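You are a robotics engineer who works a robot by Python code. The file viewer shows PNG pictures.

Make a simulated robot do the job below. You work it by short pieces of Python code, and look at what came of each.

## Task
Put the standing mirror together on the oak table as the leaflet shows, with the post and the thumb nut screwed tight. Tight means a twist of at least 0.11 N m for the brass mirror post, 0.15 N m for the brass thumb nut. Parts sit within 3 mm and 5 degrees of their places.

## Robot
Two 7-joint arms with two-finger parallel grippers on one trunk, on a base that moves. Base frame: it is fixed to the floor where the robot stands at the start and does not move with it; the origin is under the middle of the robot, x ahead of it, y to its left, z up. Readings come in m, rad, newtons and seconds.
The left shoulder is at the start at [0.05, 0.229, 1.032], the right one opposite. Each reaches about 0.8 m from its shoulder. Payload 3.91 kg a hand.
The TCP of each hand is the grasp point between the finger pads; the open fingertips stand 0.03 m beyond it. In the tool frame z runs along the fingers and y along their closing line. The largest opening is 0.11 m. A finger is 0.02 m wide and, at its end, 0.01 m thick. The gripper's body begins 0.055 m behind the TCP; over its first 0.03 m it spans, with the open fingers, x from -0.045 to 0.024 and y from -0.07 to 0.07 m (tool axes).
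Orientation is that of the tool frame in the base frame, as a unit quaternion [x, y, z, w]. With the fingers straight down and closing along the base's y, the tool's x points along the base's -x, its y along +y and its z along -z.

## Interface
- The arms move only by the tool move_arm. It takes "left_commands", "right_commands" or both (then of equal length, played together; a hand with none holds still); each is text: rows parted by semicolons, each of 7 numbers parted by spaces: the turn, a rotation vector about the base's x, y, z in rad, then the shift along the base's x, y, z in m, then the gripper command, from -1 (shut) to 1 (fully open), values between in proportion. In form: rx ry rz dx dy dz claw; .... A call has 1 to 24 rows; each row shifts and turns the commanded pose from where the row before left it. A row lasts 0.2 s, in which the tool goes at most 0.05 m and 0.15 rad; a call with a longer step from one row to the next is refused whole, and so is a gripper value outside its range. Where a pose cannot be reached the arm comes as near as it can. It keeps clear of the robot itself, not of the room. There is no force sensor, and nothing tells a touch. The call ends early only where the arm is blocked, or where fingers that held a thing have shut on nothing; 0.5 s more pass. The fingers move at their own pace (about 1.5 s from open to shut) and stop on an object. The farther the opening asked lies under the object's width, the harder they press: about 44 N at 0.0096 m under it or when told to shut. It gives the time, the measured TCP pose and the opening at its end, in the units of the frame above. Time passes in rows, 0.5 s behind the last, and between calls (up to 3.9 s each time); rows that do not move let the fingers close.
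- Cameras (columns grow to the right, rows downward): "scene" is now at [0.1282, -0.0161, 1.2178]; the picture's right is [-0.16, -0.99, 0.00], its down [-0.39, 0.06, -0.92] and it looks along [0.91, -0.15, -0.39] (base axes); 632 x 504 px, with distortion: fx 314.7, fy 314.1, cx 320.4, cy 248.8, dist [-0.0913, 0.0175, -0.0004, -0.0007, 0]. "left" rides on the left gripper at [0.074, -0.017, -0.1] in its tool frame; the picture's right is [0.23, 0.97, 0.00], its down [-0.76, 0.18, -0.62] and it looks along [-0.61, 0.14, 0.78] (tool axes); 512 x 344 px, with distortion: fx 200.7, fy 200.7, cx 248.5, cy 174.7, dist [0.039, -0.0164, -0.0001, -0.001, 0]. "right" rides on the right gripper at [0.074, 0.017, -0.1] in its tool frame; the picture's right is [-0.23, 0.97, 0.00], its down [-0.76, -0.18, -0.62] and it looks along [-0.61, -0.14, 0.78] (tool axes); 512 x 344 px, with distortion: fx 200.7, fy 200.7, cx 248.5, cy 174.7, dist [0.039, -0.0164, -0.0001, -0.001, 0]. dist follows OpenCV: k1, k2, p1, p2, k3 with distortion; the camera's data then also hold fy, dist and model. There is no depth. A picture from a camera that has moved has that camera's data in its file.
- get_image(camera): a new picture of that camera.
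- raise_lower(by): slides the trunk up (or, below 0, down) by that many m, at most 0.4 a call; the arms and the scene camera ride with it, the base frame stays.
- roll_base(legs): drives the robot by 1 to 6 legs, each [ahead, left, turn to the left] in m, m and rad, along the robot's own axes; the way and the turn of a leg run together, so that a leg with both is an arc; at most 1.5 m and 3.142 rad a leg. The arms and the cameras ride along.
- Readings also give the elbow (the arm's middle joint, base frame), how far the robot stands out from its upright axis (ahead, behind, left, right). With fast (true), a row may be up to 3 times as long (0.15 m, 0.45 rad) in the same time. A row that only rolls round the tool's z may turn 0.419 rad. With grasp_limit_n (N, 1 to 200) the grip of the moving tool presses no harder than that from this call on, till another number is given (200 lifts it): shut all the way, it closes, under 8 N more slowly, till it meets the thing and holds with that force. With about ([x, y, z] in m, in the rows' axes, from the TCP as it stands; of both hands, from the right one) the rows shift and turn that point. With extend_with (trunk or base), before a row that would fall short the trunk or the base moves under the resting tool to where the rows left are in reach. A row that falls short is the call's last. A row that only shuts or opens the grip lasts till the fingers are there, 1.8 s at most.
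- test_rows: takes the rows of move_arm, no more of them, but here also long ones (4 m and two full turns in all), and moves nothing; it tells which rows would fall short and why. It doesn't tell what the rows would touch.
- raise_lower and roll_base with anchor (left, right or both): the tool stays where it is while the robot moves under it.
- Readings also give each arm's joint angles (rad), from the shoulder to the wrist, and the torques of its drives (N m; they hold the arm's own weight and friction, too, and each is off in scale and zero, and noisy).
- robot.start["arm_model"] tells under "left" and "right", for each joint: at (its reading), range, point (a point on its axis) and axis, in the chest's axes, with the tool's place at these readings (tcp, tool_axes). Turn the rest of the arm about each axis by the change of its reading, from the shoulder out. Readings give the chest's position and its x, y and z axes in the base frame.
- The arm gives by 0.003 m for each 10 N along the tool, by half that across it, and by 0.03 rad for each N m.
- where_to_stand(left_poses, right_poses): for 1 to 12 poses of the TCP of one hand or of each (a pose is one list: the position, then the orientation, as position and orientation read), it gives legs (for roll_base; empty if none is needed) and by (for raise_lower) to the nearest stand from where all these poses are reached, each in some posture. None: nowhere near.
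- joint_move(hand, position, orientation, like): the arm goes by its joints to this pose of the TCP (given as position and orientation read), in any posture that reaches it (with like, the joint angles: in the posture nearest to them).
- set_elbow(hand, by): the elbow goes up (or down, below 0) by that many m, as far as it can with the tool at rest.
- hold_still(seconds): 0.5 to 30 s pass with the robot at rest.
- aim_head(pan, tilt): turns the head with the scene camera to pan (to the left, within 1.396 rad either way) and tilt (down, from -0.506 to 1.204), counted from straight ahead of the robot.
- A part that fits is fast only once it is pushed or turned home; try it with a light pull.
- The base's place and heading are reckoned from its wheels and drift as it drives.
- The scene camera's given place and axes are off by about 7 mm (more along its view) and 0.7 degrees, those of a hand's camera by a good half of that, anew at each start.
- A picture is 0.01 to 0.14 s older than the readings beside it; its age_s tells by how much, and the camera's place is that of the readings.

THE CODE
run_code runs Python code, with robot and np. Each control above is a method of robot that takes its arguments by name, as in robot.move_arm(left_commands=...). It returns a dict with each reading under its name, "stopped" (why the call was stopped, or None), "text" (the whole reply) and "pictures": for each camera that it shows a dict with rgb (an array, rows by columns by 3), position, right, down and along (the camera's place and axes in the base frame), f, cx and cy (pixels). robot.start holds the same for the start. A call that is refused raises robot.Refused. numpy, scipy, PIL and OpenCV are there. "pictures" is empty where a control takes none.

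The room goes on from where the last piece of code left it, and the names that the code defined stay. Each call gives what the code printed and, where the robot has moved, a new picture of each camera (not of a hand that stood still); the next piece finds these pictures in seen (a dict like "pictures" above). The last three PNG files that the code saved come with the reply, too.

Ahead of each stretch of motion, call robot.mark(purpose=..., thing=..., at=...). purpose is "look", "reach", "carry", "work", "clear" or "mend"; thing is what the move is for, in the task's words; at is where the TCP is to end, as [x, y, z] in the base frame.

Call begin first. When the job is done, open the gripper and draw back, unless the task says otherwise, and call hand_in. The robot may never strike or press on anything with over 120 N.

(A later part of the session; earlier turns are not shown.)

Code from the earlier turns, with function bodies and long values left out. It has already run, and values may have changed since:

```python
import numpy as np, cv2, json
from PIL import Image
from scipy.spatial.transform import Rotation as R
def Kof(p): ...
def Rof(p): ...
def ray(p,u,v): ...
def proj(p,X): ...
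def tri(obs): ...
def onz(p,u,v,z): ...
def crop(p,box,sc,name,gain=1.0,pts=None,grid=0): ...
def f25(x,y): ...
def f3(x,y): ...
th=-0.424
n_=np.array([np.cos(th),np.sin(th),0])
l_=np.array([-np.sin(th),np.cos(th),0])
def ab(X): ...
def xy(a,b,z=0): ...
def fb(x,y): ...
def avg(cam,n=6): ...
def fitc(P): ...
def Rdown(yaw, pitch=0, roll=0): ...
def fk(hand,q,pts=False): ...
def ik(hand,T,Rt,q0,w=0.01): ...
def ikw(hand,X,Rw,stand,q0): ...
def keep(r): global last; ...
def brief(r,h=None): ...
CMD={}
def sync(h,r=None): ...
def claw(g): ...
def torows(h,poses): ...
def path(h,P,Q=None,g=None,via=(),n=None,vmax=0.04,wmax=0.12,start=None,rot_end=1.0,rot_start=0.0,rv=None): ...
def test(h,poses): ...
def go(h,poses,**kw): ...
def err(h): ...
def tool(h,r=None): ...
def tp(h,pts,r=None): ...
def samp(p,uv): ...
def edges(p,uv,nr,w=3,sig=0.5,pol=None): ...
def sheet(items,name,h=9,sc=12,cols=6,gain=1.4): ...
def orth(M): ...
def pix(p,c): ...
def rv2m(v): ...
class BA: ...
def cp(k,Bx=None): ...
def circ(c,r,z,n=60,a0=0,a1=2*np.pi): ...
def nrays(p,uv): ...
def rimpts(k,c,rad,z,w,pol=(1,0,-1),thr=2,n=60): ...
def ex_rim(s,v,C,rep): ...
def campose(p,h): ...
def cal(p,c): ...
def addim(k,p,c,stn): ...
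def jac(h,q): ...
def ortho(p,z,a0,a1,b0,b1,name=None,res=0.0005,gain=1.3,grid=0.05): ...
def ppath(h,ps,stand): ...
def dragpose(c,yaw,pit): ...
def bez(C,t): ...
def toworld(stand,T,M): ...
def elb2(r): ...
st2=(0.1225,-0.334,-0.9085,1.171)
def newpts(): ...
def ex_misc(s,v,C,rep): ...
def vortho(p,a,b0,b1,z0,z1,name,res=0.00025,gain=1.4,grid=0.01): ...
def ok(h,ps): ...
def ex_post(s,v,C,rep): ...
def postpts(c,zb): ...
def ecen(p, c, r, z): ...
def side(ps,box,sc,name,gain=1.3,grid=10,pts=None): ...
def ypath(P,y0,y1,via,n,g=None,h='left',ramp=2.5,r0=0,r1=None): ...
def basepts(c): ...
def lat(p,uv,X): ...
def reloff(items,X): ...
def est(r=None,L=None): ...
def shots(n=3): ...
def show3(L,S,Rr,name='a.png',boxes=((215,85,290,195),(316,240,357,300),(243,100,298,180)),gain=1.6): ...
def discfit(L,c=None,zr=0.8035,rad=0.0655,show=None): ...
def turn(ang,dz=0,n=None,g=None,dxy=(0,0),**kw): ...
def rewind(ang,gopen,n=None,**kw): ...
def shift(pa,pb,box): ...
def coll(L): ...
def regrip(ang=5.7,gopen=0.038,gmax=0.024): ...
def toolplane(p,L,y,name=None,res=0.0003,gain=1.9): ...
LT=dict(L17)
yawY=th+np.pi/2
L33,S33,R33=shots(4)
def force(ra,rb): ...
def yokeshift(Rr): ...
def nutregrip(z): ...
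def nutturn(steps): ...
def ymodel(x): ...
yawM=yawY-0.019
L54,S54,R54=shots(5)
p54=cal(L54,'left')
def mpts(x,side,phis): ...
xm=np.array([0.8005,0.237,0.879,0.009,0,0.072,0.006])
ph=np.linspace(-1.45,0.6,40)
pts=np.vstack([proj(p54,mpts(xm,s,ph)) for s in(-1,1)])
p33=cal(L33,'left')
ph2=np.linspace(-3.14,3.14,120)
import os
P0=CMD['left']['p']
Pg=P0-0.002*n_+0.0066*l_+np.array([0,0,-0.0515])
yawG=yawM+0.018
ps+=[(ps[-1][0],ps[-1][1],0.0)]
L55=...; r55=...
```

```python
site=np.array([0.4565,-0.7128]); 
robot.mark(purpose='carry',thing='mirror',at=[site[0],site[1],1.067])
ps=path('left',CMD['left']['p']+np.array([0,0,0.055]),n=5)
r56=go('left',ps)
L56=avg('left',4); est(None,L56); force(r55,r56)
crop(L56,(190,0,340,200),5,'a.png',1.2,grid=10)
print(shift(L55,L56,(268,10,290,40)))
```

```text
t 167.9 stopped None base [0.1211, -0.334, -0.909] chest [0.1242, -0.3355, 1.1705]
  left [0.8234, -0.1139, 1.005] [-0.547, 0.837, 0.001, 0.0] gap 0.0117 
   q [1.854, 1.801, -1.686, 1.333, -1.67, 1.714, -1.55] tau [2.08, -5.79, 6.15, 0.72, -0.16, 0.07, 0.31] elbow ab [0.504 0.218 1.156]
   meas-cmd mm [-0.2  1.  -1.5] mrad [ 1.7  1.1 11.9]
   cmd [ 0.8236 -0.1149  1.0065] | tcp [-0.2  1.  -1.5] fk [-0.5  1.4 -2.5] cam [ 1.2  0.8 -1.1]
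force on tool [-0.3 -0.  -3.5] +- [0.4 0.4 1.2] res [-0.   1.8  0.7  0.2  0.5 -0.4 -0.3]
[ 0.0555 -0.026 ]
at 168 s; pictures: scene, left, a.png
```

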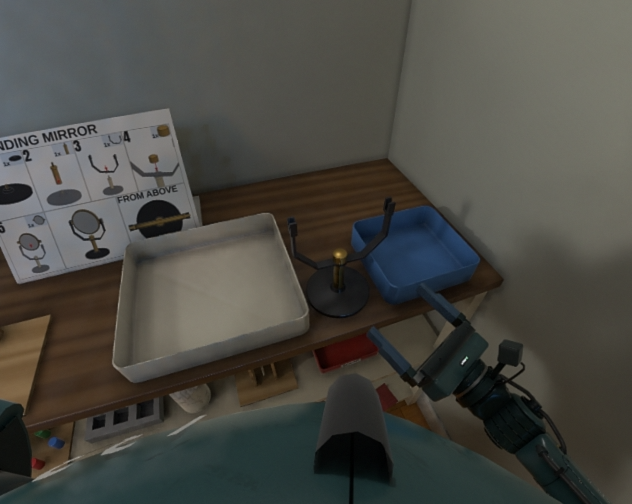

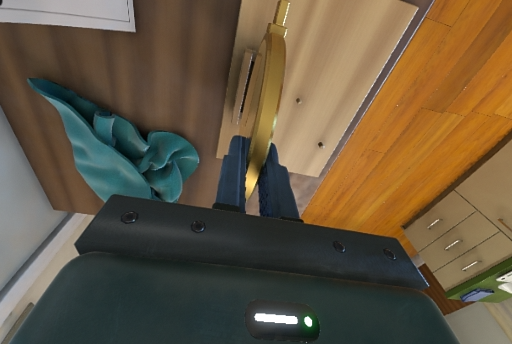

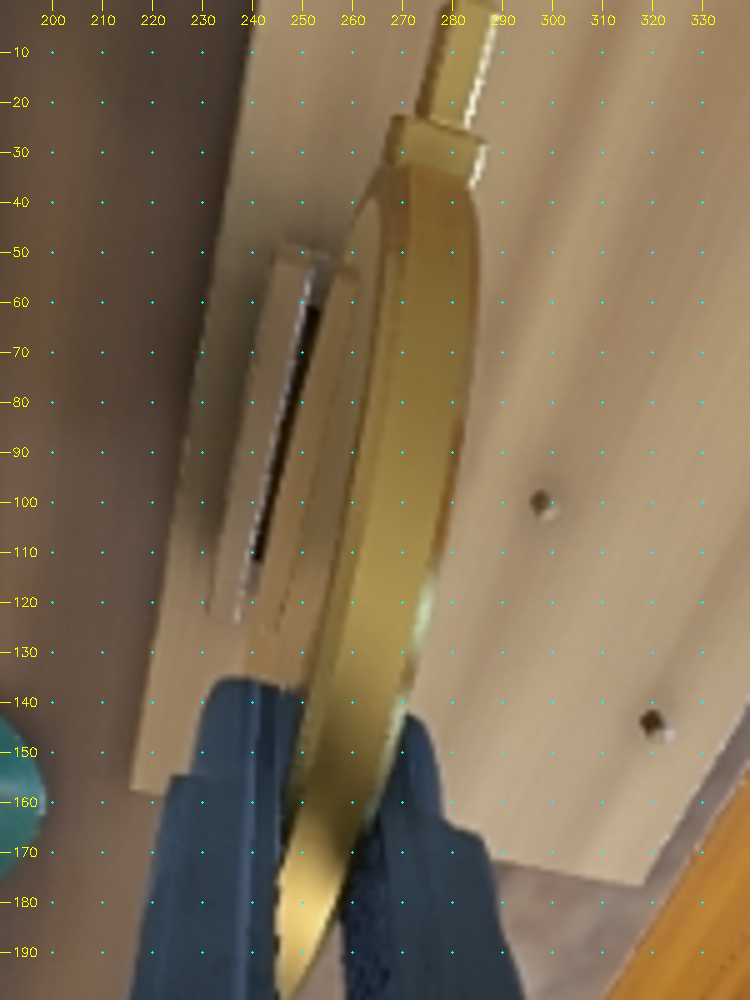

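```python
sh=onz(LT,278.3,25,0.0725); print('shoulder in tool',sh)
yawS=yawY-0.022
Ph=np.r_[0.4551,-0.7119,1.098]-0.0005*l_; aS,bS,_=ab(Ph)
ps=ypath(Ph,yawG,yawS,[xy(0.79,0.15,1.06),xy(0.77,-0.3,1.09),xy(0.775,bS,1.125),xy(0.78,bS,1.13),xy(0.75,bS,1.135),xy(aS,bS,1.125)],24)
ok('left',ps); ppath('left',ps,st2)
# clearance of the mirror from the yoke
ang=np.linspace(0,2*np.pi,90); Mt=np.vstack([np.c_[rr*np.cos(ang),np.full(90,s*.006),0.0725+rr*np.sin(ang)] for s in(-1,1) for rr in(.071,.06,.045,.03,.015)]+[np.c_[np.linspace(-.091,.091,40),np.zeros(40),np.full(40,.076)]])
Yk=np.array([xy(aS+da,bS+s*b,z) for da in(-.009,.009) for s in(-1,1) for b in(.078,.089) for z in np.linspace(.94,1.011,20)])
from scipy.spatial import cKDTree
tr=cKDTree(Yk); Pp=CMD['left']['p']; out=[]
for P,Q,g in ps:
    out.append(min(tr.query(Q.apply(Mt)+Pp+(P-Pp)*f)[0].min() for f in(.25,.5,.75,1))); Pp=P
print(np.round(out,3))
```

```text
shoulder in tool [0.0774 0.001  0.0725]
every row is in reach
rows 24 max step 0.0387 0.001
[0.797 0.228 1.01 ] [ 1.86  1.8  -1.67  1.36 -1.67  1.73 -1.54] 0.0 0.0 [0.5   0.219 1.155]
[0.796 0.214 1.016] [ 1.86  1.8  -1.66  1.4  -1.67  1.75 -1.49] 0.0 0.0 [0.5   0.219 1.155]
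[0.795 0.194 1.023] [ 1.87  1.8  -1.65  1.47 -1.66  1.77 -1.42] 0.0 0.0 [0.501 0.219 1.155]
[0.793 0.165 1.03 ] [ 1.88  1.78 -1.65  1.55 -1.64  1.79 -1.33] 0.0 0.0 [0.504 0.218 1.156]
[0.792 0.13  1.038] [ 1.88  1.76 -1.64  1.64 -1.61  1.81 -1.21] 0.0 0.0 [0.512 0.215 1.158]
[0.79  0.092 1.045] [ 1.89  1.72 -1.64  1.72 -1.58  1.82 -1.09] 0.0 0.0 [0.523 0.21  1.162]
[0.788 0.054 1.051] [ 1.89  1.66 -1.64  1.78 -1.55  1.82 -0.97] 0.0 0.0 [0.538 0.204 1.167]
[0.786 0.015 1.057] [ 1.89  1.59 -1.64  1.83 -1.51  1.81 -0.85] 0.0 0.0 [0.556 0.194 1.174]
[ 0.785 -0.023  1.063] [ 1.89  1.51 -1.64  1.86 -1.48  1.81 -0.74] 0.0 0.0 [0.576 0.181 1.182]
[ 0.783 -0.061  1.069] [ 1.89  1.42 -1.64  1.87 -1.45  1.79 -0.63] 0.0 0.0 [0.597 0.165 1.19 ]
[ 0.782 -0.099  1.074] [ 1.89  1.32 -1.63  1.87 -1.42  1.78 -0.53] 0.0 0.0 [0.618 0.144 1.199]
[ 0.781 -0.138  1.08 ] [ 1.88  1.22 -1.63  1.85 -1.4   1.76 -0.45] 0.0 0.0 [0.639 0.12  1.209]
[ 0.779 -0.176  1.085] [ 1.88  1.11 -1.63  1.82 -1.38  1.75 -0.37] 0.0 0.0 [0.657 0.093 1.218]
[ 0.778 -0.214  1.091] [ 1.88  0.99 -1.62  1.77 -1.36  1.74 -0.31] 0.0 0.0 [0.673 0.062 1.226]
[ 0.777 -0.253  1.096] [ 1.87  0.88 -1.62  1.7  -1.35  1.73 -0.26] 0.0 0.0 [0.686 0.029 1.234]
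[ 0.775 -0.291  1.101] [ 1.87  0.76 -1.61  1.62 -1.34  1.72 -0.23] 0.0 0.0 [ 0.695 -0.005  1.241]
[ 0.774 -0.329  1.107] [ 1.87  0.64 -1.61  1.52 -1.34  1.72 -0.2 ] 0.0 0.0 [ 0.699 -0.042  1.247]
[ 0.771 -0.367  1.113] [ 1.87  0.52 -1.61  1.41 -1.33  1.72 -0.19] 0.0 0.0 [ 0.7   -0.079  1.253]
[ 0.767 -0.405  1.119] [ 1.87  0.39 -1.6   1.28 -1.33  1.73 -0.2 ] 0.0 0.0 [ 0.695 -0.118  1.257]
[ 0.758 -0.44   1.125] [ 1.87  0.27 -1.6   1.17 -1.32  1.73 -0.2 ] 0.0 0.0 [ 0.687 -0.153  1.261]
[ 0.738 -0.459  1.125] [ 1.88  0.22 -1.59  1.16 -1.31  1.73 -0.15] 0.0 0.0 [ 0.681 -0.169  1.263]
[ 0.718 -0.462  1.116] [ 1.87  0.23 -1.59  1.24 -1.31  1.71 -0.08] 0.0 0.0 [ 0.683 -0.167  1.261]
[ 0.709 -0.462  1.105] [ 1.85  0.24 -1.6   1.29 -1.31  1.68 -0.04] 0.0 0.0 [ 0.685 -0.165  1.256]
[ 0.708 -0.462  1.098] [ 1.84  0.24 -1.6   1.31 -1.32  1.67 -0.03] 0.0 0.0 [ 0.686 -0.164  1.253]
[0.516 0.503 0.482 0.454 0.419 0.381 0.343 0.305 0.268 0.231 0.194 0.158 0.123 0.091 0.067 0.053 0.05  0.048 0.045 0.037 0.022 0.014 0.01  0.009]
at 168 s; pictures: scene
```

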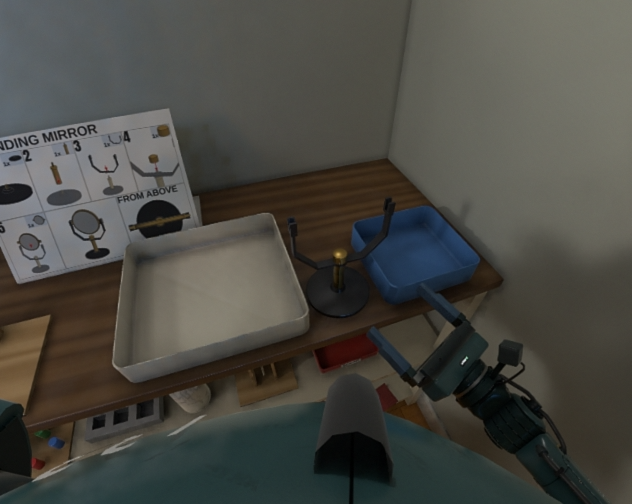

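```python
ps=ypath(Ph,yawG,yawS,[xy(0.795,0.15,1.06),xy(0.78,-0.3,1.09),xy(0.79,bS-0.01,1.125),xy(0.79,bS-0.01,1.13),xy(0.765,bS-0.003,1.14),xy(aS,bS,1.135)],24)
def lagclear(ps,tau):
    x=CMD['left']['p'].copy(); Pp=x.copy(); o=[]
    for P,Q,g in ps+[ps[-1]]*3:
        m=1
        for f in np.linspace(.1,1,10):
            x=x+(Pp+(P-Pp)*f-x)*min(1,0.02/tau); m=min(m,tr.query(Q.apply(Mt)+x)[0].min())
        o.append(m); Pp=P
    return np.round(o,3)
c=lagclear(ps,0.25); print(c)
if ok('left',ps) and c.min()>0.008:
    r57=go('left',ps)
    L57,S57,R57=shots(5)
    show3(L57,S57,R57,'a.png',boxes=((245,0,305,70),(275,160,405,260),(175,0,225,70)))
    print(shift(L56,L57,(262,60,284,110)))
```

```text
[0.52  0.513 0.5   0.479 0.452 0.418 0.382 0.345 0.307 0.269 0.232 0.195 0.159 0.124 0.094 0.073 0.062 0.06  0.058 0.052 0.037 0.02  0.01  0.009 0.009 0.009
 0.009]
every row is in reach
rows 24 max step 0.0396 0.001
t 173.1 stopped None base [0.1211, -0.334, -0.909] chest [0.1243, -0.3356, 1.1707]
  left [0.4568, -0.7124, 1.0955] [-0.54, 0.842, 0.002, 0.001] gap 0.0117 
   q [1.864, 0.241, -1.639, 1.321, -1.297, 1.646, -0.014] tau [14.32, -1.07, 6.3, -1.52, -0.13, -0.17, 0.32] elbow ab [ 0.689 -0.162  1.258]
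   meas-cmd mm [ 1.9 -0.  -2.5] mrad [ 4.4  0.4 15.7]
   cmd [ 0.4549 -0.7124  1.098 ] | tcp [ 1.9 -0.  -2.5] fk [ 0.1  1.3 -3. ] cam [ 2.9  1.4 -2.2]
[ 0.444  -0.4577]
at 173 s; pictures: scene, left
```

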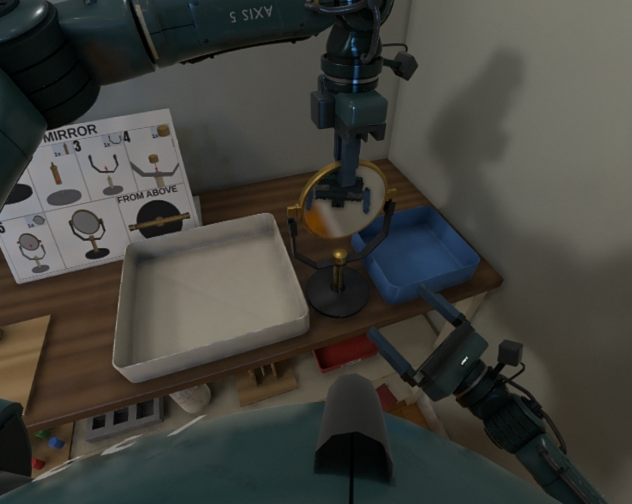

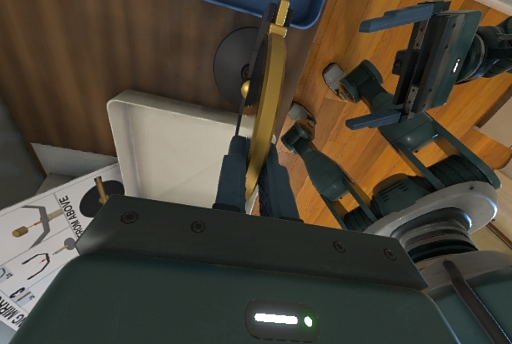

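```python
crop(L57,(250,0,305,50),20,'p1.png',1.8,grid=5)
crop(R57,(175,15,215,70),18,'p2.png',1.4,grid=5)
crop(S57,(280,175,405,245),12,'p3.png',1.7,grid=5)
pc,Rc_=campose(L57,'left'); print(ab(pc),(Rc_*CMD['left']['R'].inv()).as_rotvec())
T,M=fk('left',last['left_joint angles']); Rch=orth(np.array(last['chest axes']).T); print((R.from_matrix(Rch@M)*CMD['left']['R'].inv()).as_rotvec())
print(ab([0.4573,-0.7128,0]))
```

```text
[ 0.7097 -0.4596  1.0958] [ 0.0024 -0.0004  0.0134]
[ 0.0016 -0.002   0.0154]
[ 0.7101 -0.4615  0.    ]
at 173 s; pictures: p1.png, p2.png, p3.png
```

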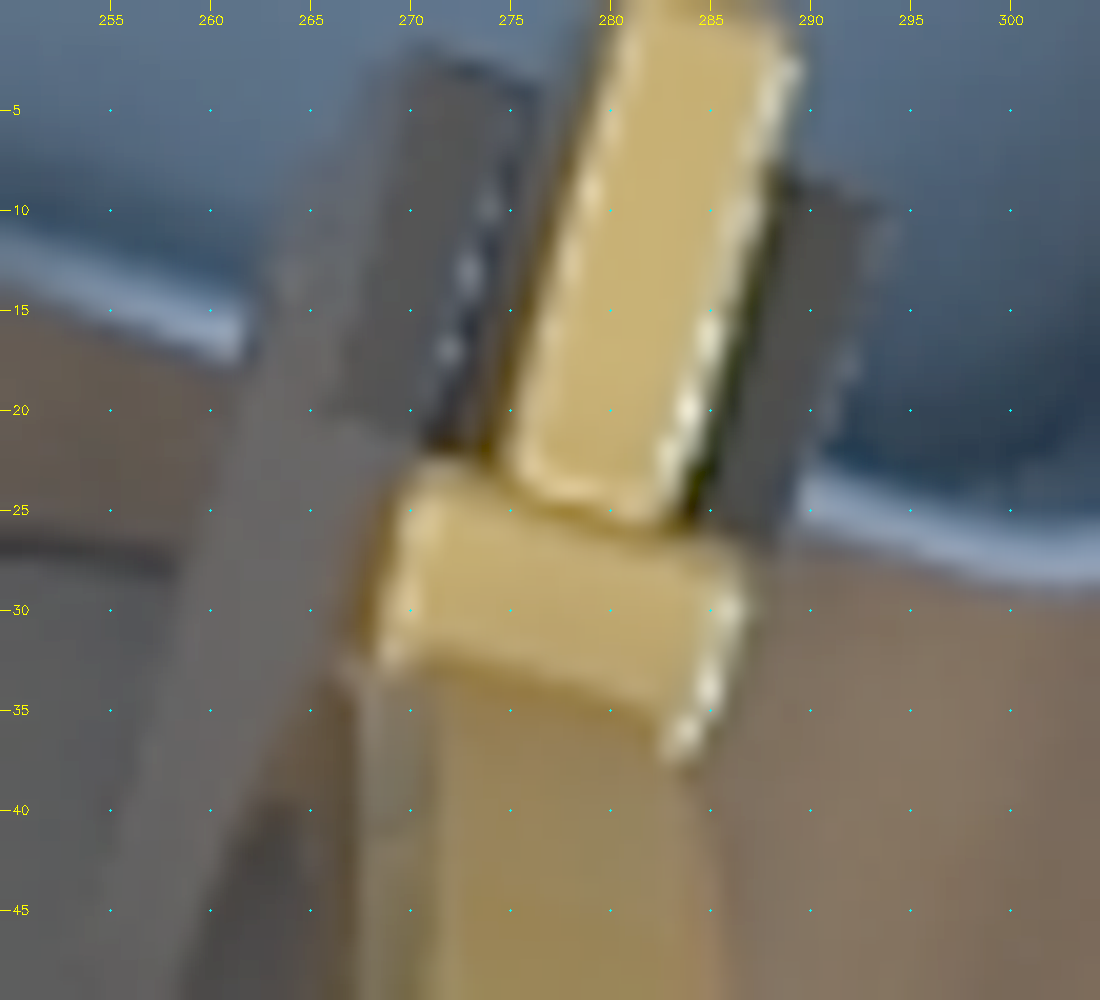

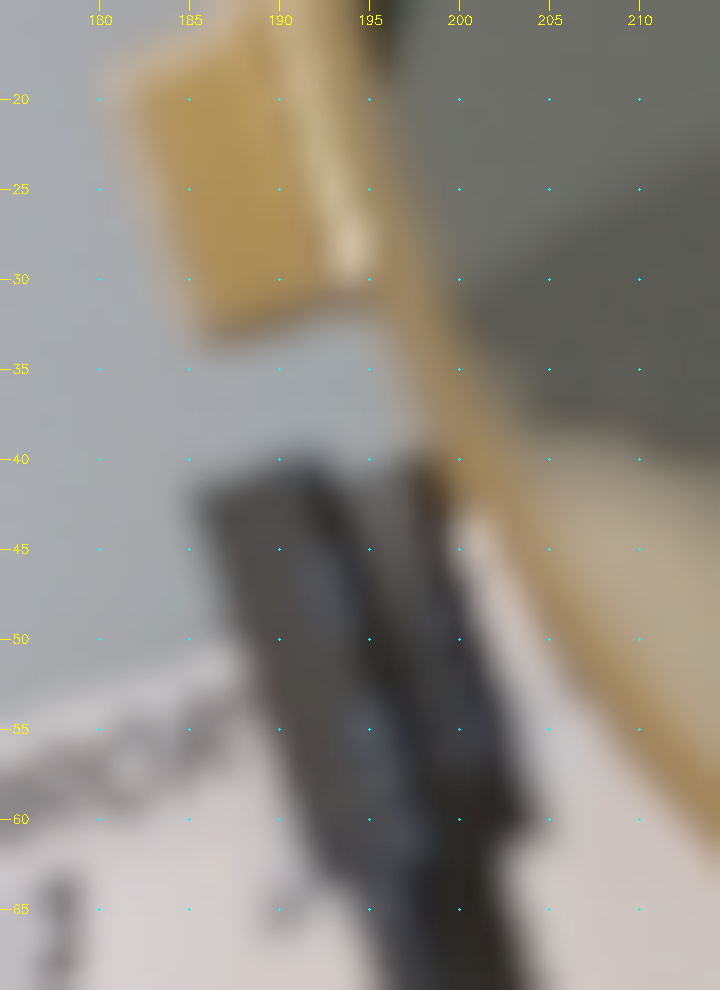

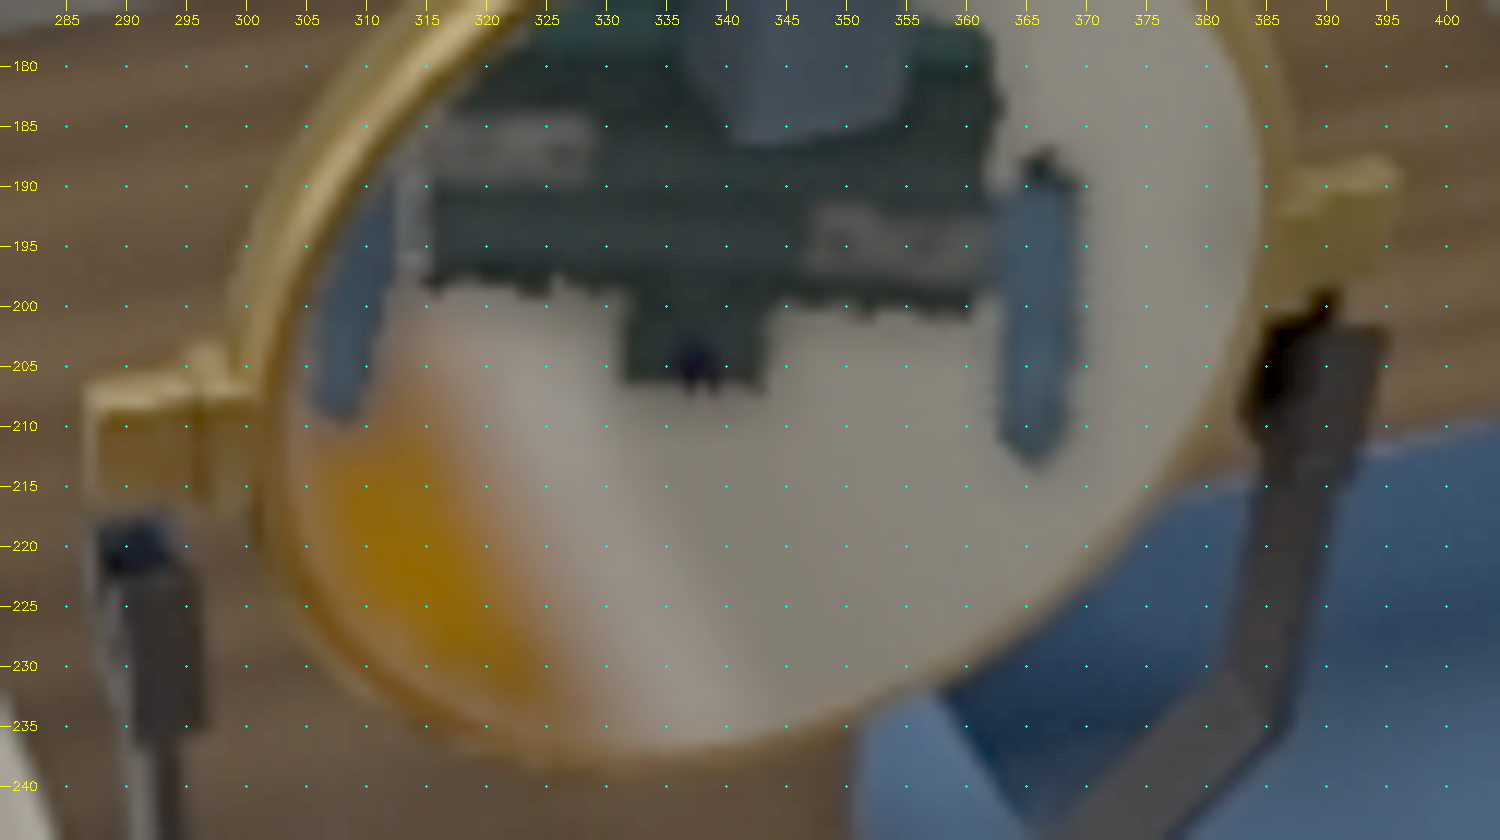

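```python
for zt in (0.0836,0.0846,0.0856):
    F=np.array([onz(LT,u,v,zt) for u,v in ((270.2,1.8),(266.2,20.3),(294.3,10.3),(288.8,27.2))]); print(zt,(F[:,:2]*1000).round(1).tolist(),'centre',(F.mean(0)*1000).round(1))
for zt in (0.062,0.0655):
    Tb=np.array([onz(LT,u,v,zt) for u,v in ((275.4,22.5),(282.9,23),(280.6,3),(288.3,3.5),(270.3,22.3),(286.3,27),(270.3,26),(286,30))]); print(zt,(Tb[:,:2]*1000).round(1).tolist())
def ona(p,u,v,a):
    o,d=ray(p,u,v); return o+d*(a-o@n_)/(d@n_)
pR,pS=cal(R57,'right'),cal(S57,'scene')
aF=0.7101+0.0177*0.084
print('R fork top front outer',ab(ona(pR,184.9,41.6,aF-.0088)),'tab outer front bottom/top',ab(ona(pR,185.3,34.5,aF-.0033)),ab(ona(pR,180.3,18.6,aF-.0033)))
print('S L fork top front',ab(ona(pS,289.5,224,aF-.0088)),ab(ona(pS,296.3,222.6,aF-.0088)),'tab',ab(ona(pS,287.8,217.3,aF-.0033)),ab(ona(pS,287.2,208.6,aF-.0033)))
aF2=0.7101-0.0177*0.084
print('S R fork top front',ab(ona(pS,395.4,202,aF2-.0088)),'tab',ab(ona(pS,394.7,197.7,aF2-.0033)),ab(ona(pS,396.5,189.3,aF2-.0033)))
```

```text
0.0836 [[88.2, -7.4], [77.8, -7.2], [87.9, 10.9], [77.9, 10.5]] centre [82.9  1.7 83.6]
0.0846 [[88.3, -7.3], [77.8, -7.1], [87.9, 11.1], [77.9, 10.7]] centre [83.   1.8 84.6]
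0.0856 [[88.3, -7.2], [77.8, -7.0], [88.0, 11.2], [77.8, 10.9]] centre [83.   2.  85.6]
0.062 [[78.3, -2.7], [79.2, 2.2], [88.2, -2.5], [89.1, 2.2], [77.6, -5.9], [77.7, 5.1], [75.7, -5.4], [76.2, 5.5]]
0.0655 [[78.3, -2.3], [79.2, 2.7], [88.3, -2.1], [89.3, 2.7], [77.6, -5.6], [77.7, 5.7], [75.7, -5.0], [76.1, 6.1]]
R fork top front outer [ 0.7028 -0.374   1.0111] tab outer front bottom/top [ 0.7083 -0.3738  1.019 ] [ 0.7083 -0.3737  1.0358]
S L fork top front [ 0.7028 -0.3741  1.0097] [ 0.7028 -0.3847  1.0095] tab [ 0.7083 -0.3736  1.0185] [ 0.7083 -0.3739  1.0348]
S R fork top front [ 0.6998 -0.5509  1.01  ] tab [ 0.7053 -0.5518  1.0145] [ 0.7053 -0.552   1.031 ]
at 173 s; pictures: none, as the robot has not moved
```

```python
S57=avg('scene',12); R57=avg('right',8)
crop(S57,(280,198,306,242),22,'/tmp/1.bmp',1.7,grid=5); crop(S57,(378,180,404,224),22,'/tmp/2.bmp',1.9,grid=5); crop(S54,(378,180,404,224),22,'/tmp/3.bmp',1.9,grid=5)
Image.fromarray(np.hstack([np.array(Image.open('/tmp/%d.bmp'%i)) for i in(1,2,3)])).save('p1.png')
crop(R57,(170,0,345,130),7,'p2.png',1.4,grid=10)
```

```text
at 173 s; pictures: p1.png, p2.png
```

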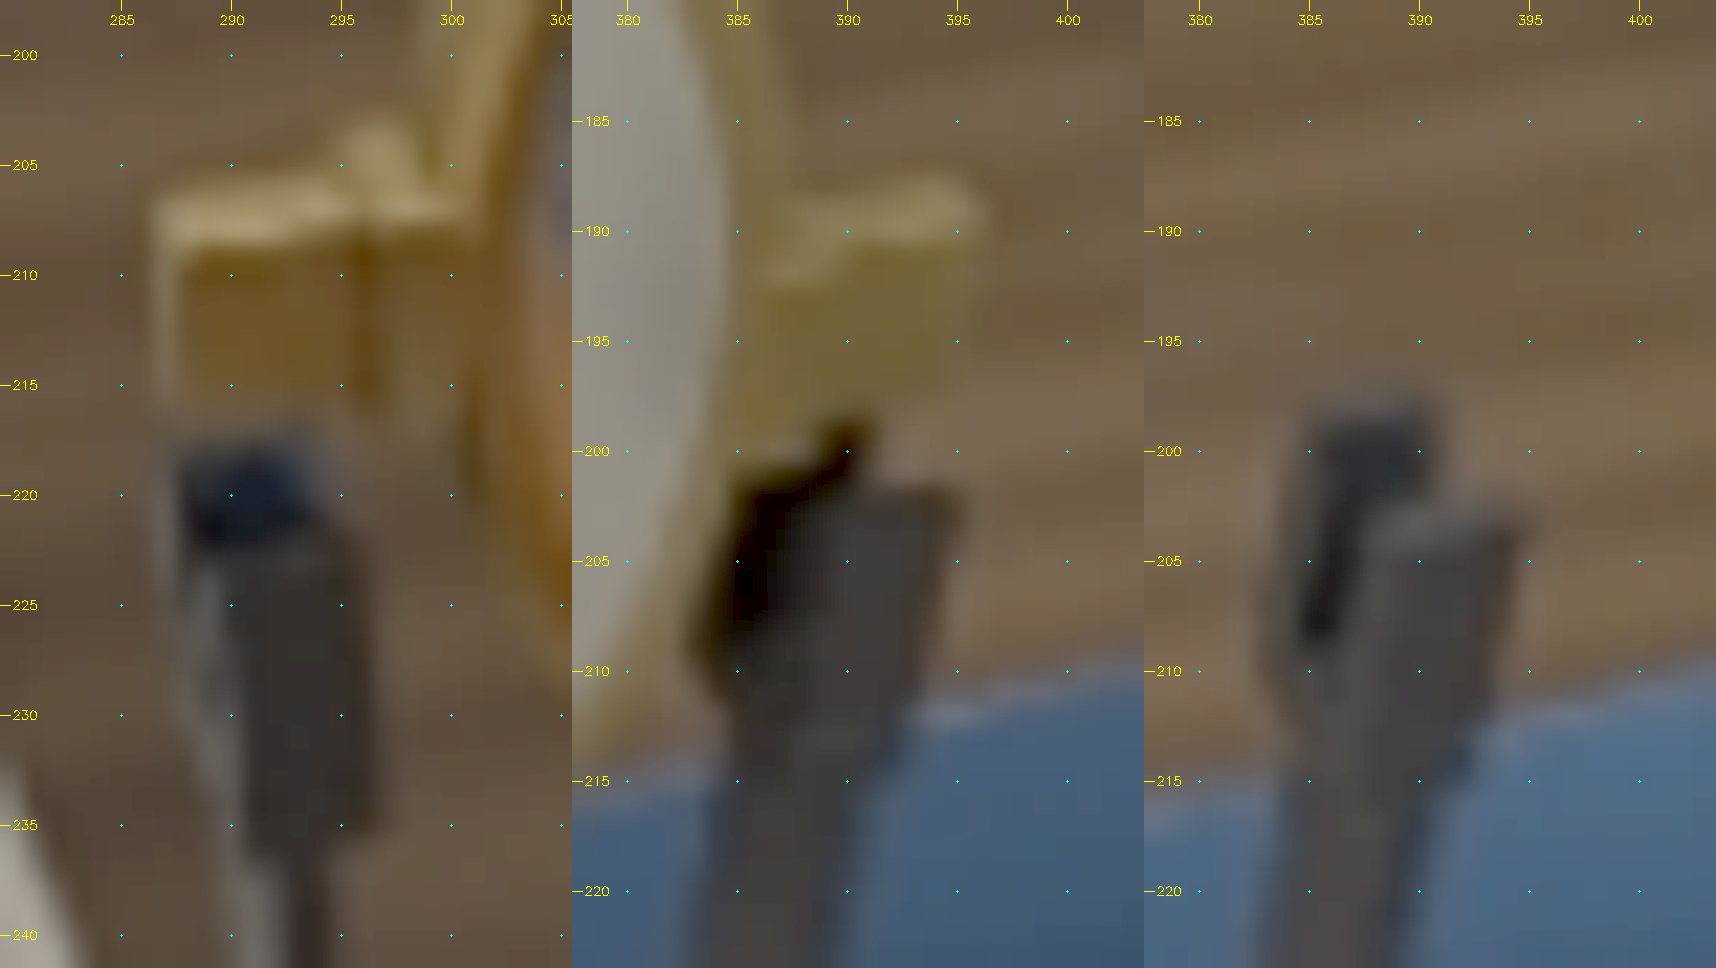

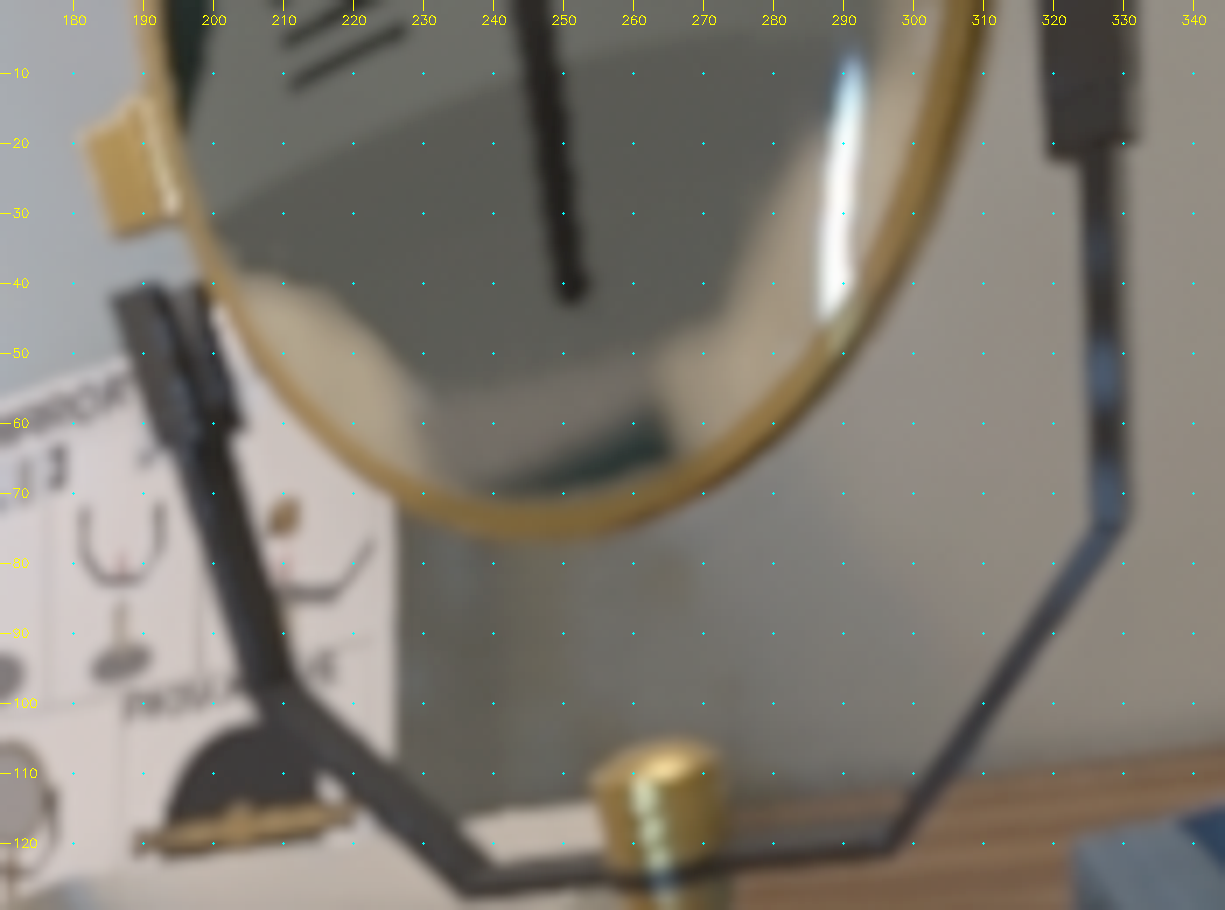

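```python
pS=cal(S57,'scene'); pR=cal(R57,'right')
f=lambda u,v,a:ab(ona(pS,u,v,a)).round(4)
print('L tab top',f(290,208.5,aF+.0003-.0033),f(290,205.7,aF+.0003+.0033),'fork bottom',f(291,236.7,aF-.0088),f(296,235.6,aF-.0088),'top',f(293,223.4,aF-.0088))
print('R tab top',f(393,190.3,aF2+.0018-.0033),f(393,187.6,aF2+.0018+.0033),'bottom',f(390,198.3,aF2+.0018-.0033),'fork bottom',f(392,214.6,aF2-.0088),'top',f(392,203.6,aF2-.0088))
g_=lambda u,v,a:ab(ona(pR,u,v,a)).round(4)
print('Rcam fork bottoms',g_(192.7,63.7,aF-.0088),g_(319,22.6,aF2-.0088),g_(332.3,19.5,aF2-.0088))
```

```text
L tab top [ 0.7086 -0.3781  1.0337] [ 0.7152 -0.3799  1.0336] fork bottom [ 0.7028 -0.3747  0.9834] [ 0.7028 -0.3828  0.9833] top [ 0.7028 -0.3795  1.0094]
R tab top [ 0.7071 -0.547   1.0289] [ 0.7137 -0.5506  1.029 ] bottom [ 0.7071 -0.5442  1.0138] fork bottom [ 0.6998 -0.5493  0.9839] top [ 0.6998 -0.545   1.0081]
Rcam fork bottoms [ 0.7028 -0.3753  0.9854] [ 0.6998 -0.5397  0.9851] [ 0.6998 -0.5515  0.9841]
at 173 s; pictures: none, as the robot has not moved
```

```python
def mstep(da=0,db=0,dz=0,roll=0,yaw=0,n=3,g=None):
    P0,Q0=CMD['left']['p'],CMD['left']['R']; c=Q0.apply([0,0,0.071]); g=CMD['left']['g'] if g is None else g; ps=[]
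    for i in range(1,n+1):
        k=i/n; D=R.from_rotvec(k*(roll*n_+np.array([0,0,yaw]))); ps.append((P0+c-D.apply(c)+k*(da*n_+db*l_+np.array([0,0,dz])),D*Q0,g))
    return ps
def mview(L,S,Rr,name='p1.png'):
    ims=[]
    for p,bx,gn in ((L,(255,0,300,45),1.8),(S,(280,198,306,242),1.7),(S,(378,180,404,224),1.9),(Rr,(176,15,210,70),1.4)):
        crop(p,bx,704/(bx[3]-bx[1])+1e-6,'/tmp/_t.bmp',gn,grid=5); ims.append(np.array(Image.open('/tmp/_t.bmp'))[:704])
    Image.fromarray(np.hstack(ims)).save(name)
    pc,Rc_=campose(L,'left'); print('   cam-tool',ab(pc).round(4),'rot vs yoke (a,b,z)',ab((Rc_*Rdown(yawY-0.0177).inv()).as_rotvec()).round(4))
r58=go('left',mstep(-0.001,0.0007,-0.003,-0.026,-0.009))
L58,S58,R58=shots(6); mview(L58,S58,R58); force(r57,r58)
crop(L58,(250,0,305,50),20,'p2.png',1.8,grid=5)
```

```text
t 174.1 stopped None base [0.1211, -0.334, -0.909] chest [0.1242, -0.3356, 1.1706]
  left [0.4552, -0.7091, 1.0937] [-0.533, 0.846, -0.006, -0.009] gap 0.0117 
   q [1.857, 0.267, -1.632, 1.361, -1.306, 1.62, -0.016] tau [13.62, -0.23, 5.84, -1.25, -0.05, -0.09, 0.27] elbow ab [ 0.69  -0.154  1.26 ]
   meas-cmd mm [ 0.2  0.5 -1.3] mrad [ 4.  -1.8  8.6]
   cmd [ 0.455  -0.7096  1.095 ] | tcp [ 0.2  0.5 -1.3] fk [-0.3  1.2 -2.7] cam [ 3.   2.2 -2.5]
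   cam-tool [ 0.7086 -0.4564  1.0924] rot vs yoke (a,b,z) [-0.0223 -0.0015 -0.008 ]
force on tool [-0.1 -0.5  1.3] +- [0.4 0.4 0.8] res [ 0.2 -1.7 -0.  -0.2 -0.4  0.4  0.7]
at 174 s; pictures: scene, p1.png, p2.png
```

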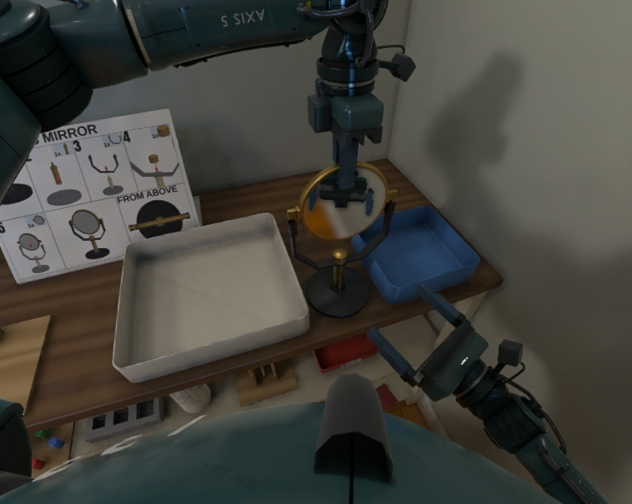

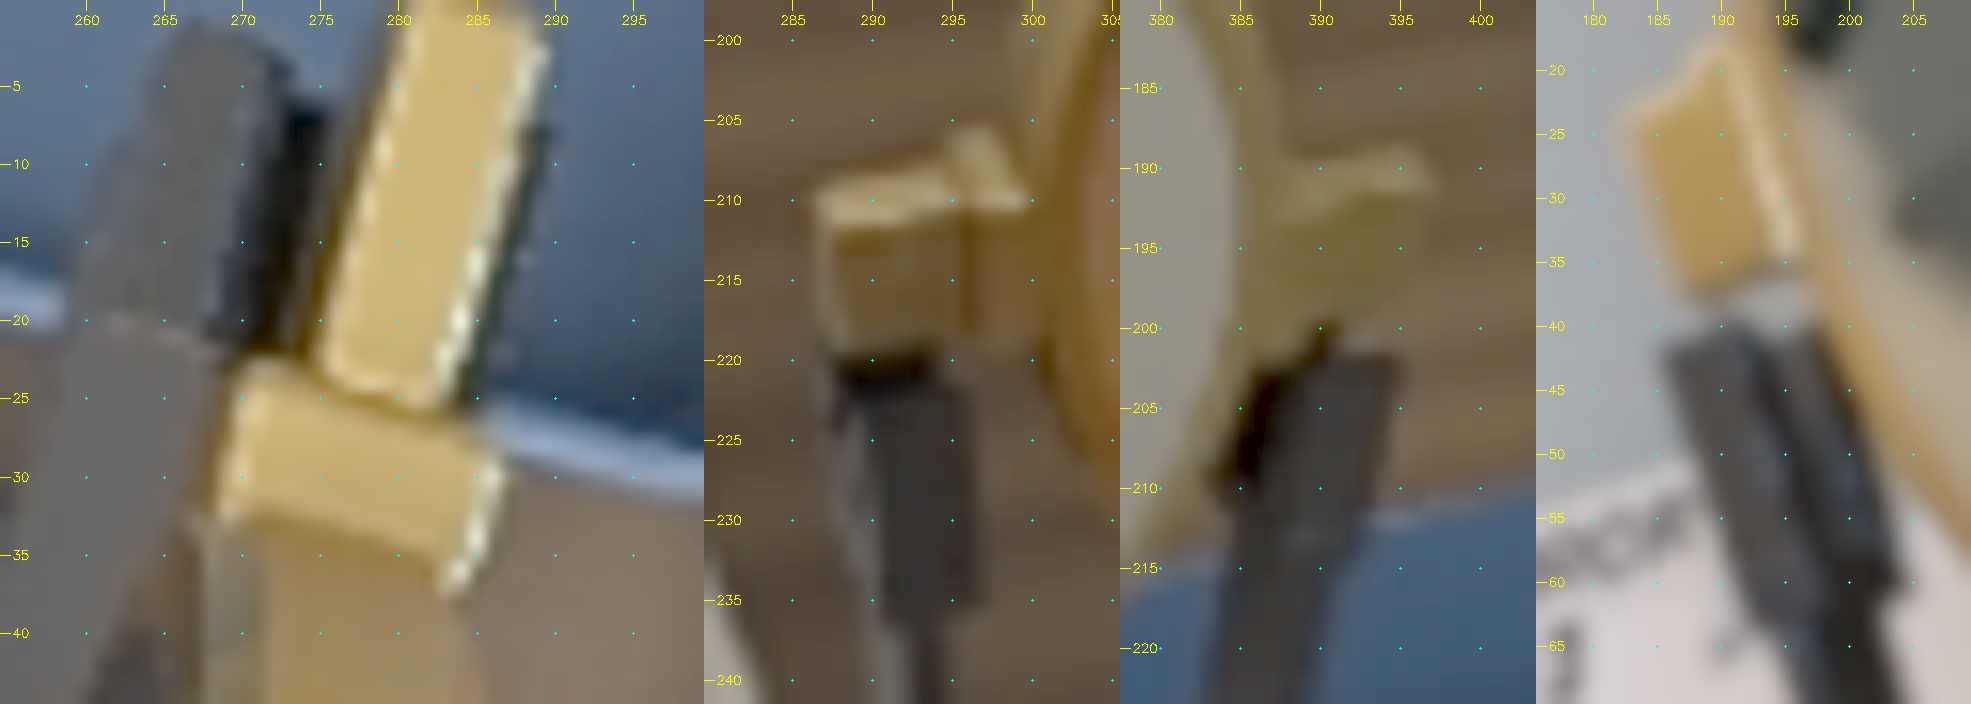

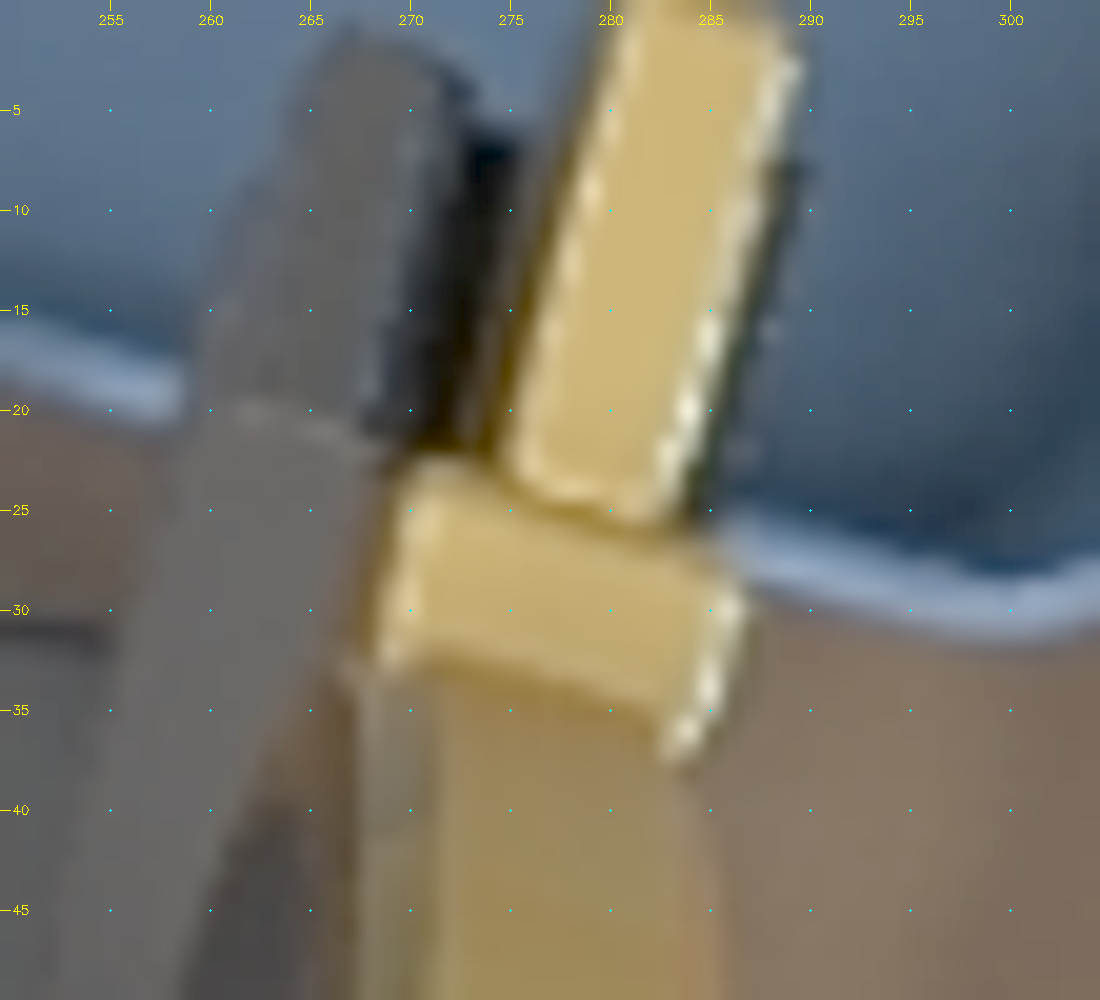

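```python
zt=1.0924-1.0112+0.0223*0.083
F=np.array([onz(LT,u,v,zt) for u,v in ((266.2,0.6),(261.6,19.8),(290.4,8.2),(285.9,25.2))]); print(zt,(F[:,:2]*1000).round(1).tolist(),'centre',(F.mean(0)*1000).round(1))
pS=cal(S58,'scene'); pR=cal(R58,'right')
print('R cam: fork',g_(184.9,41.6,aF-.0088),'tab',g_(186.8,38.8,aF-.0033),g_(181.9,23,aF-.0033))
print('tab shift right cam',shift(R57,R58,(178,15,192,30)),'scene L',shift(S57,S58,(284,202,299,213)),'scene R',shift(S57,S58,(388,184,400,195)))
print('scene: L tab',f(287.2,211.6,aF-.0033),f(290,211.5,aF-.0033),'R tab',f(393,191.6,aF2-.001-.0033))
```

```text
0.08305089999999994 [[88.1, -10.3], [77.3, -10.6], [88.3, 7.6], [78.5, 7.9]] centre [83.  -1.3 83.1]
R cam: fork [ 0.7028 -0.3739  1.0112] tab [ 0.7083 -0.3739  1.0143] [ 0.7083 -0.3739  1.0312]
tab shift right cam [1.0417 4.8956] scene L [-0.0698  2.8334] scene R [0.8321 1.1314]
scene: L tab [ 0.7083 -0.3736  1.0294] [ 0.7083 -0.3777  1.0285] R tab [ 0.7043 -0.5456  1.0286]
at 174 s; pictures: none, as the robot has not moved
```

```python
ps=mstep(0.0006,0.0005,-0.001,-0.002,0.006,n=2); Pq,Qq,gq=ps[-1]
ps+=[(Pq+np.array([0,0,-0.002*i]),Qq,gq) for i in range(1,5)]
r59=go('left',ps)
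L59,S59,R59=shots(6); mview(L59,S59,R59); force(r58,r59)
print('in hand',shift(L58,L59,(276,12,286,36)),'tab in right cam',shift(R58,R59,(178,18,194,34))); yokeshift(R59)
```

```text
t 175.7 stopped None base [0.1211, -0.334, -0.909] chest [0.1242, -0.3356, 1.1706]
  left [0.4558, -0.7084, 1.0832] [-0.536, 0.844, -0.007, -0.009] gap 0.0117 
   q [1.843, 0.271, -1.641, 1.37, -1.316, 1.604, -0.005] tau [14.04, -0.57, 6.01, -1.47, -0.17, -0.16, 0.15] elbow ab [ 0.691 -0.157  1.253]
   meas-cmd mm [-0.   0.9 -2.8] mrad [ 4.2 -3.6  9.8]
   cmd [ 0.4558 -0.7093  1.086 ] | tcp [-0.   0.9 -2.8] fk [-0.3  0.8 -3.1] cam [ 1.7  1.2 -3.3]
   cam-tool [ 0.7083 -0.4572  1.0827] rot vs yoke (a,b,z) [-0.0234 -0.0011  0.0017]
force on tool [-0.2  0.5 -0.6] +- [0.4 0.4 0.8] res [-0.1  0.8  0.1  0.1  0.2 -0.2  1.7]
in hand [-0.0091  0.0046] tab in right cam [2.2898 7.2818]
   yoke shift px [-0.61  0.2 ]
at 176 s; pictures: scene, left, p1.png
```

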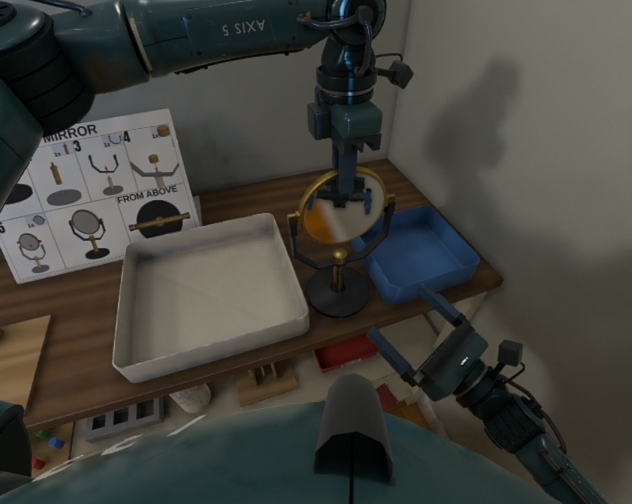

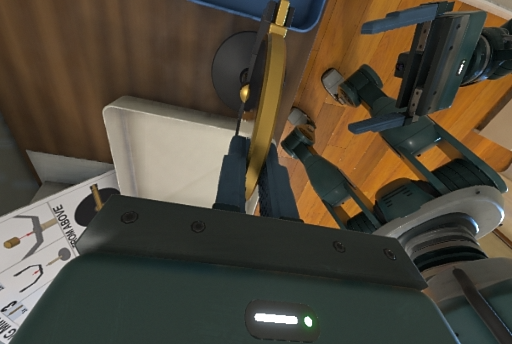

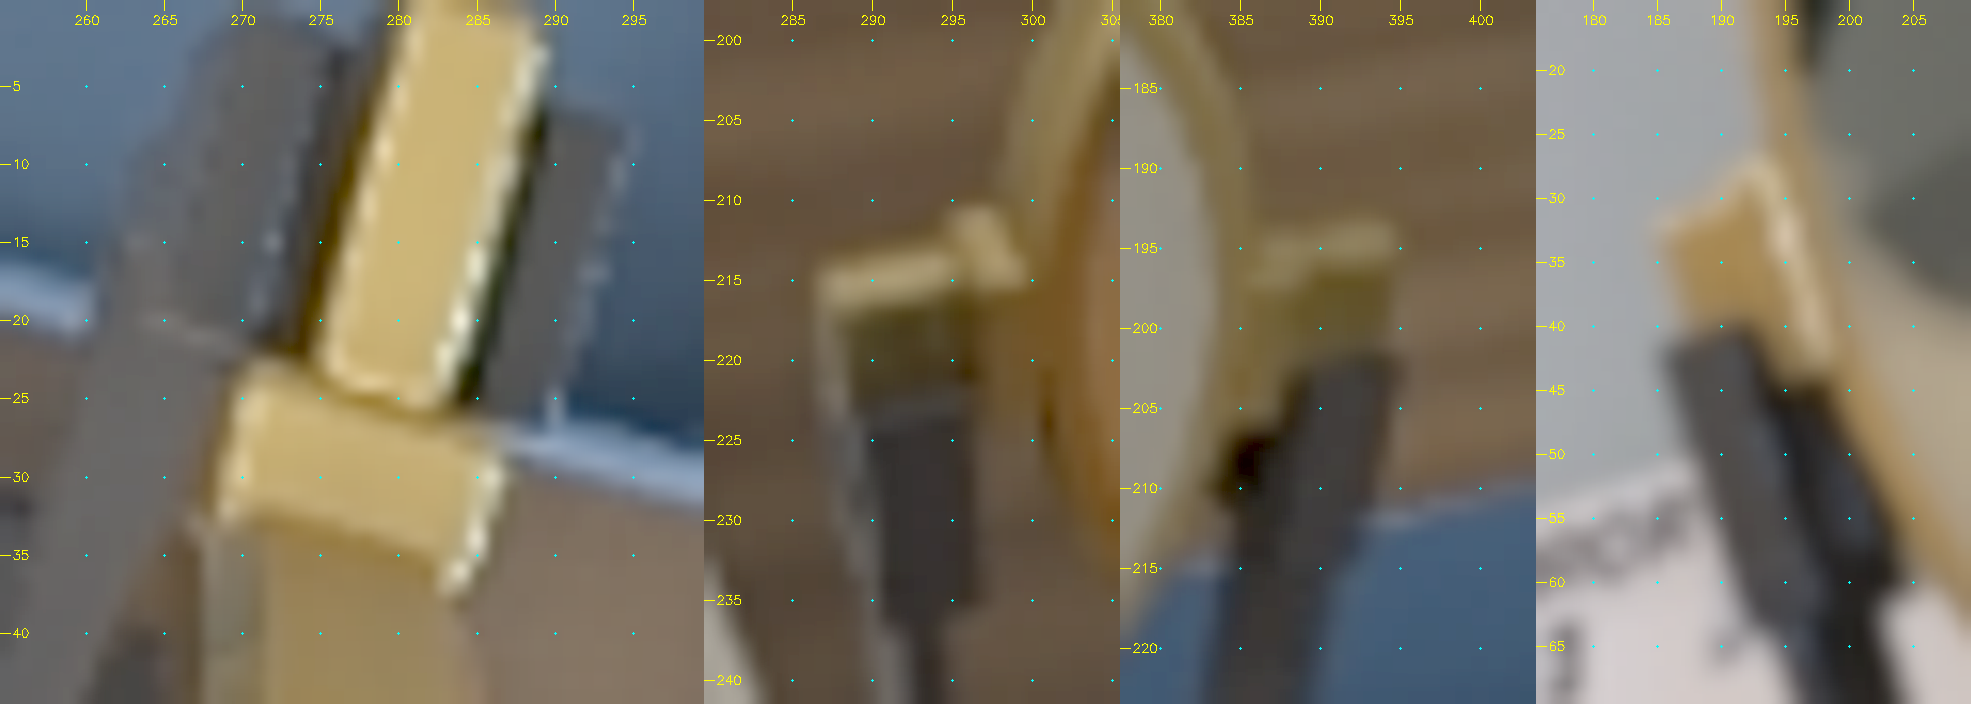

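```python
Pz=CMD['left']['p']+np.array([0,0,-0.0165])
robot.mark(purpose='work',thing='mirror',at=Pz.tolist())
r60=go('left',path('left',Pz,n=7))
L60,S60,R60=shots(6); mview(L60,S60,R60); force(r59,r60)
print('in hand',shift(L59,L60,(276,12,286,36)),shift(L59,L60,(262,60,284,130))); yokeshift(R60)
crop(R60,(170,0,345,210),5,'p2.png',1.4,grid=10)
```

```text
t 177.2 stopped None base [0.1211, -0.334, -0.909] chest [0.1241, -0.3354, 1.1707]
  left [0.457, -0.709, 1.0691] [-0.536, 0.844, -0.008, -0.01] gap 0.0117 
   q [1.82, 0.276, -1.653, 1.388, -1.333, 1.578, 0.003] tau [12.35, -0.26, 4.96, -0.47, -0.21, -0.25, 0.23] elbow ab [ 0.693 -0.156  1.244]
   meas-cmd mm [ 1.2  0.3 -0.4] mrad [ 1.4 -2.9  9.9]
   cmd [ 0.4558 -0.7093  1.0695] | tcp [ 1.2  0.3 -0.4] fk [-1.   1.  -1.3] cam [ 1.6  1.4 -0. ]
   cam-tool [ 0.7081 -0.457   1.0694] rot vs yoke (a,b,z) [-0.0253 -0.0008  0.0028]
force on tool [0.1 0.4 3.9] +- [0.4 0.4 0.8] res [-0.  -1.1 -0.2 -1.7  0.2  0.3 -1.1]
in hand [0.0228 0.0653] [-0.0163  0.077 ]
   yoke shift px [-0.48  0.36]
at 177 s; pictures: scene, left, p1.png, p2.png
```

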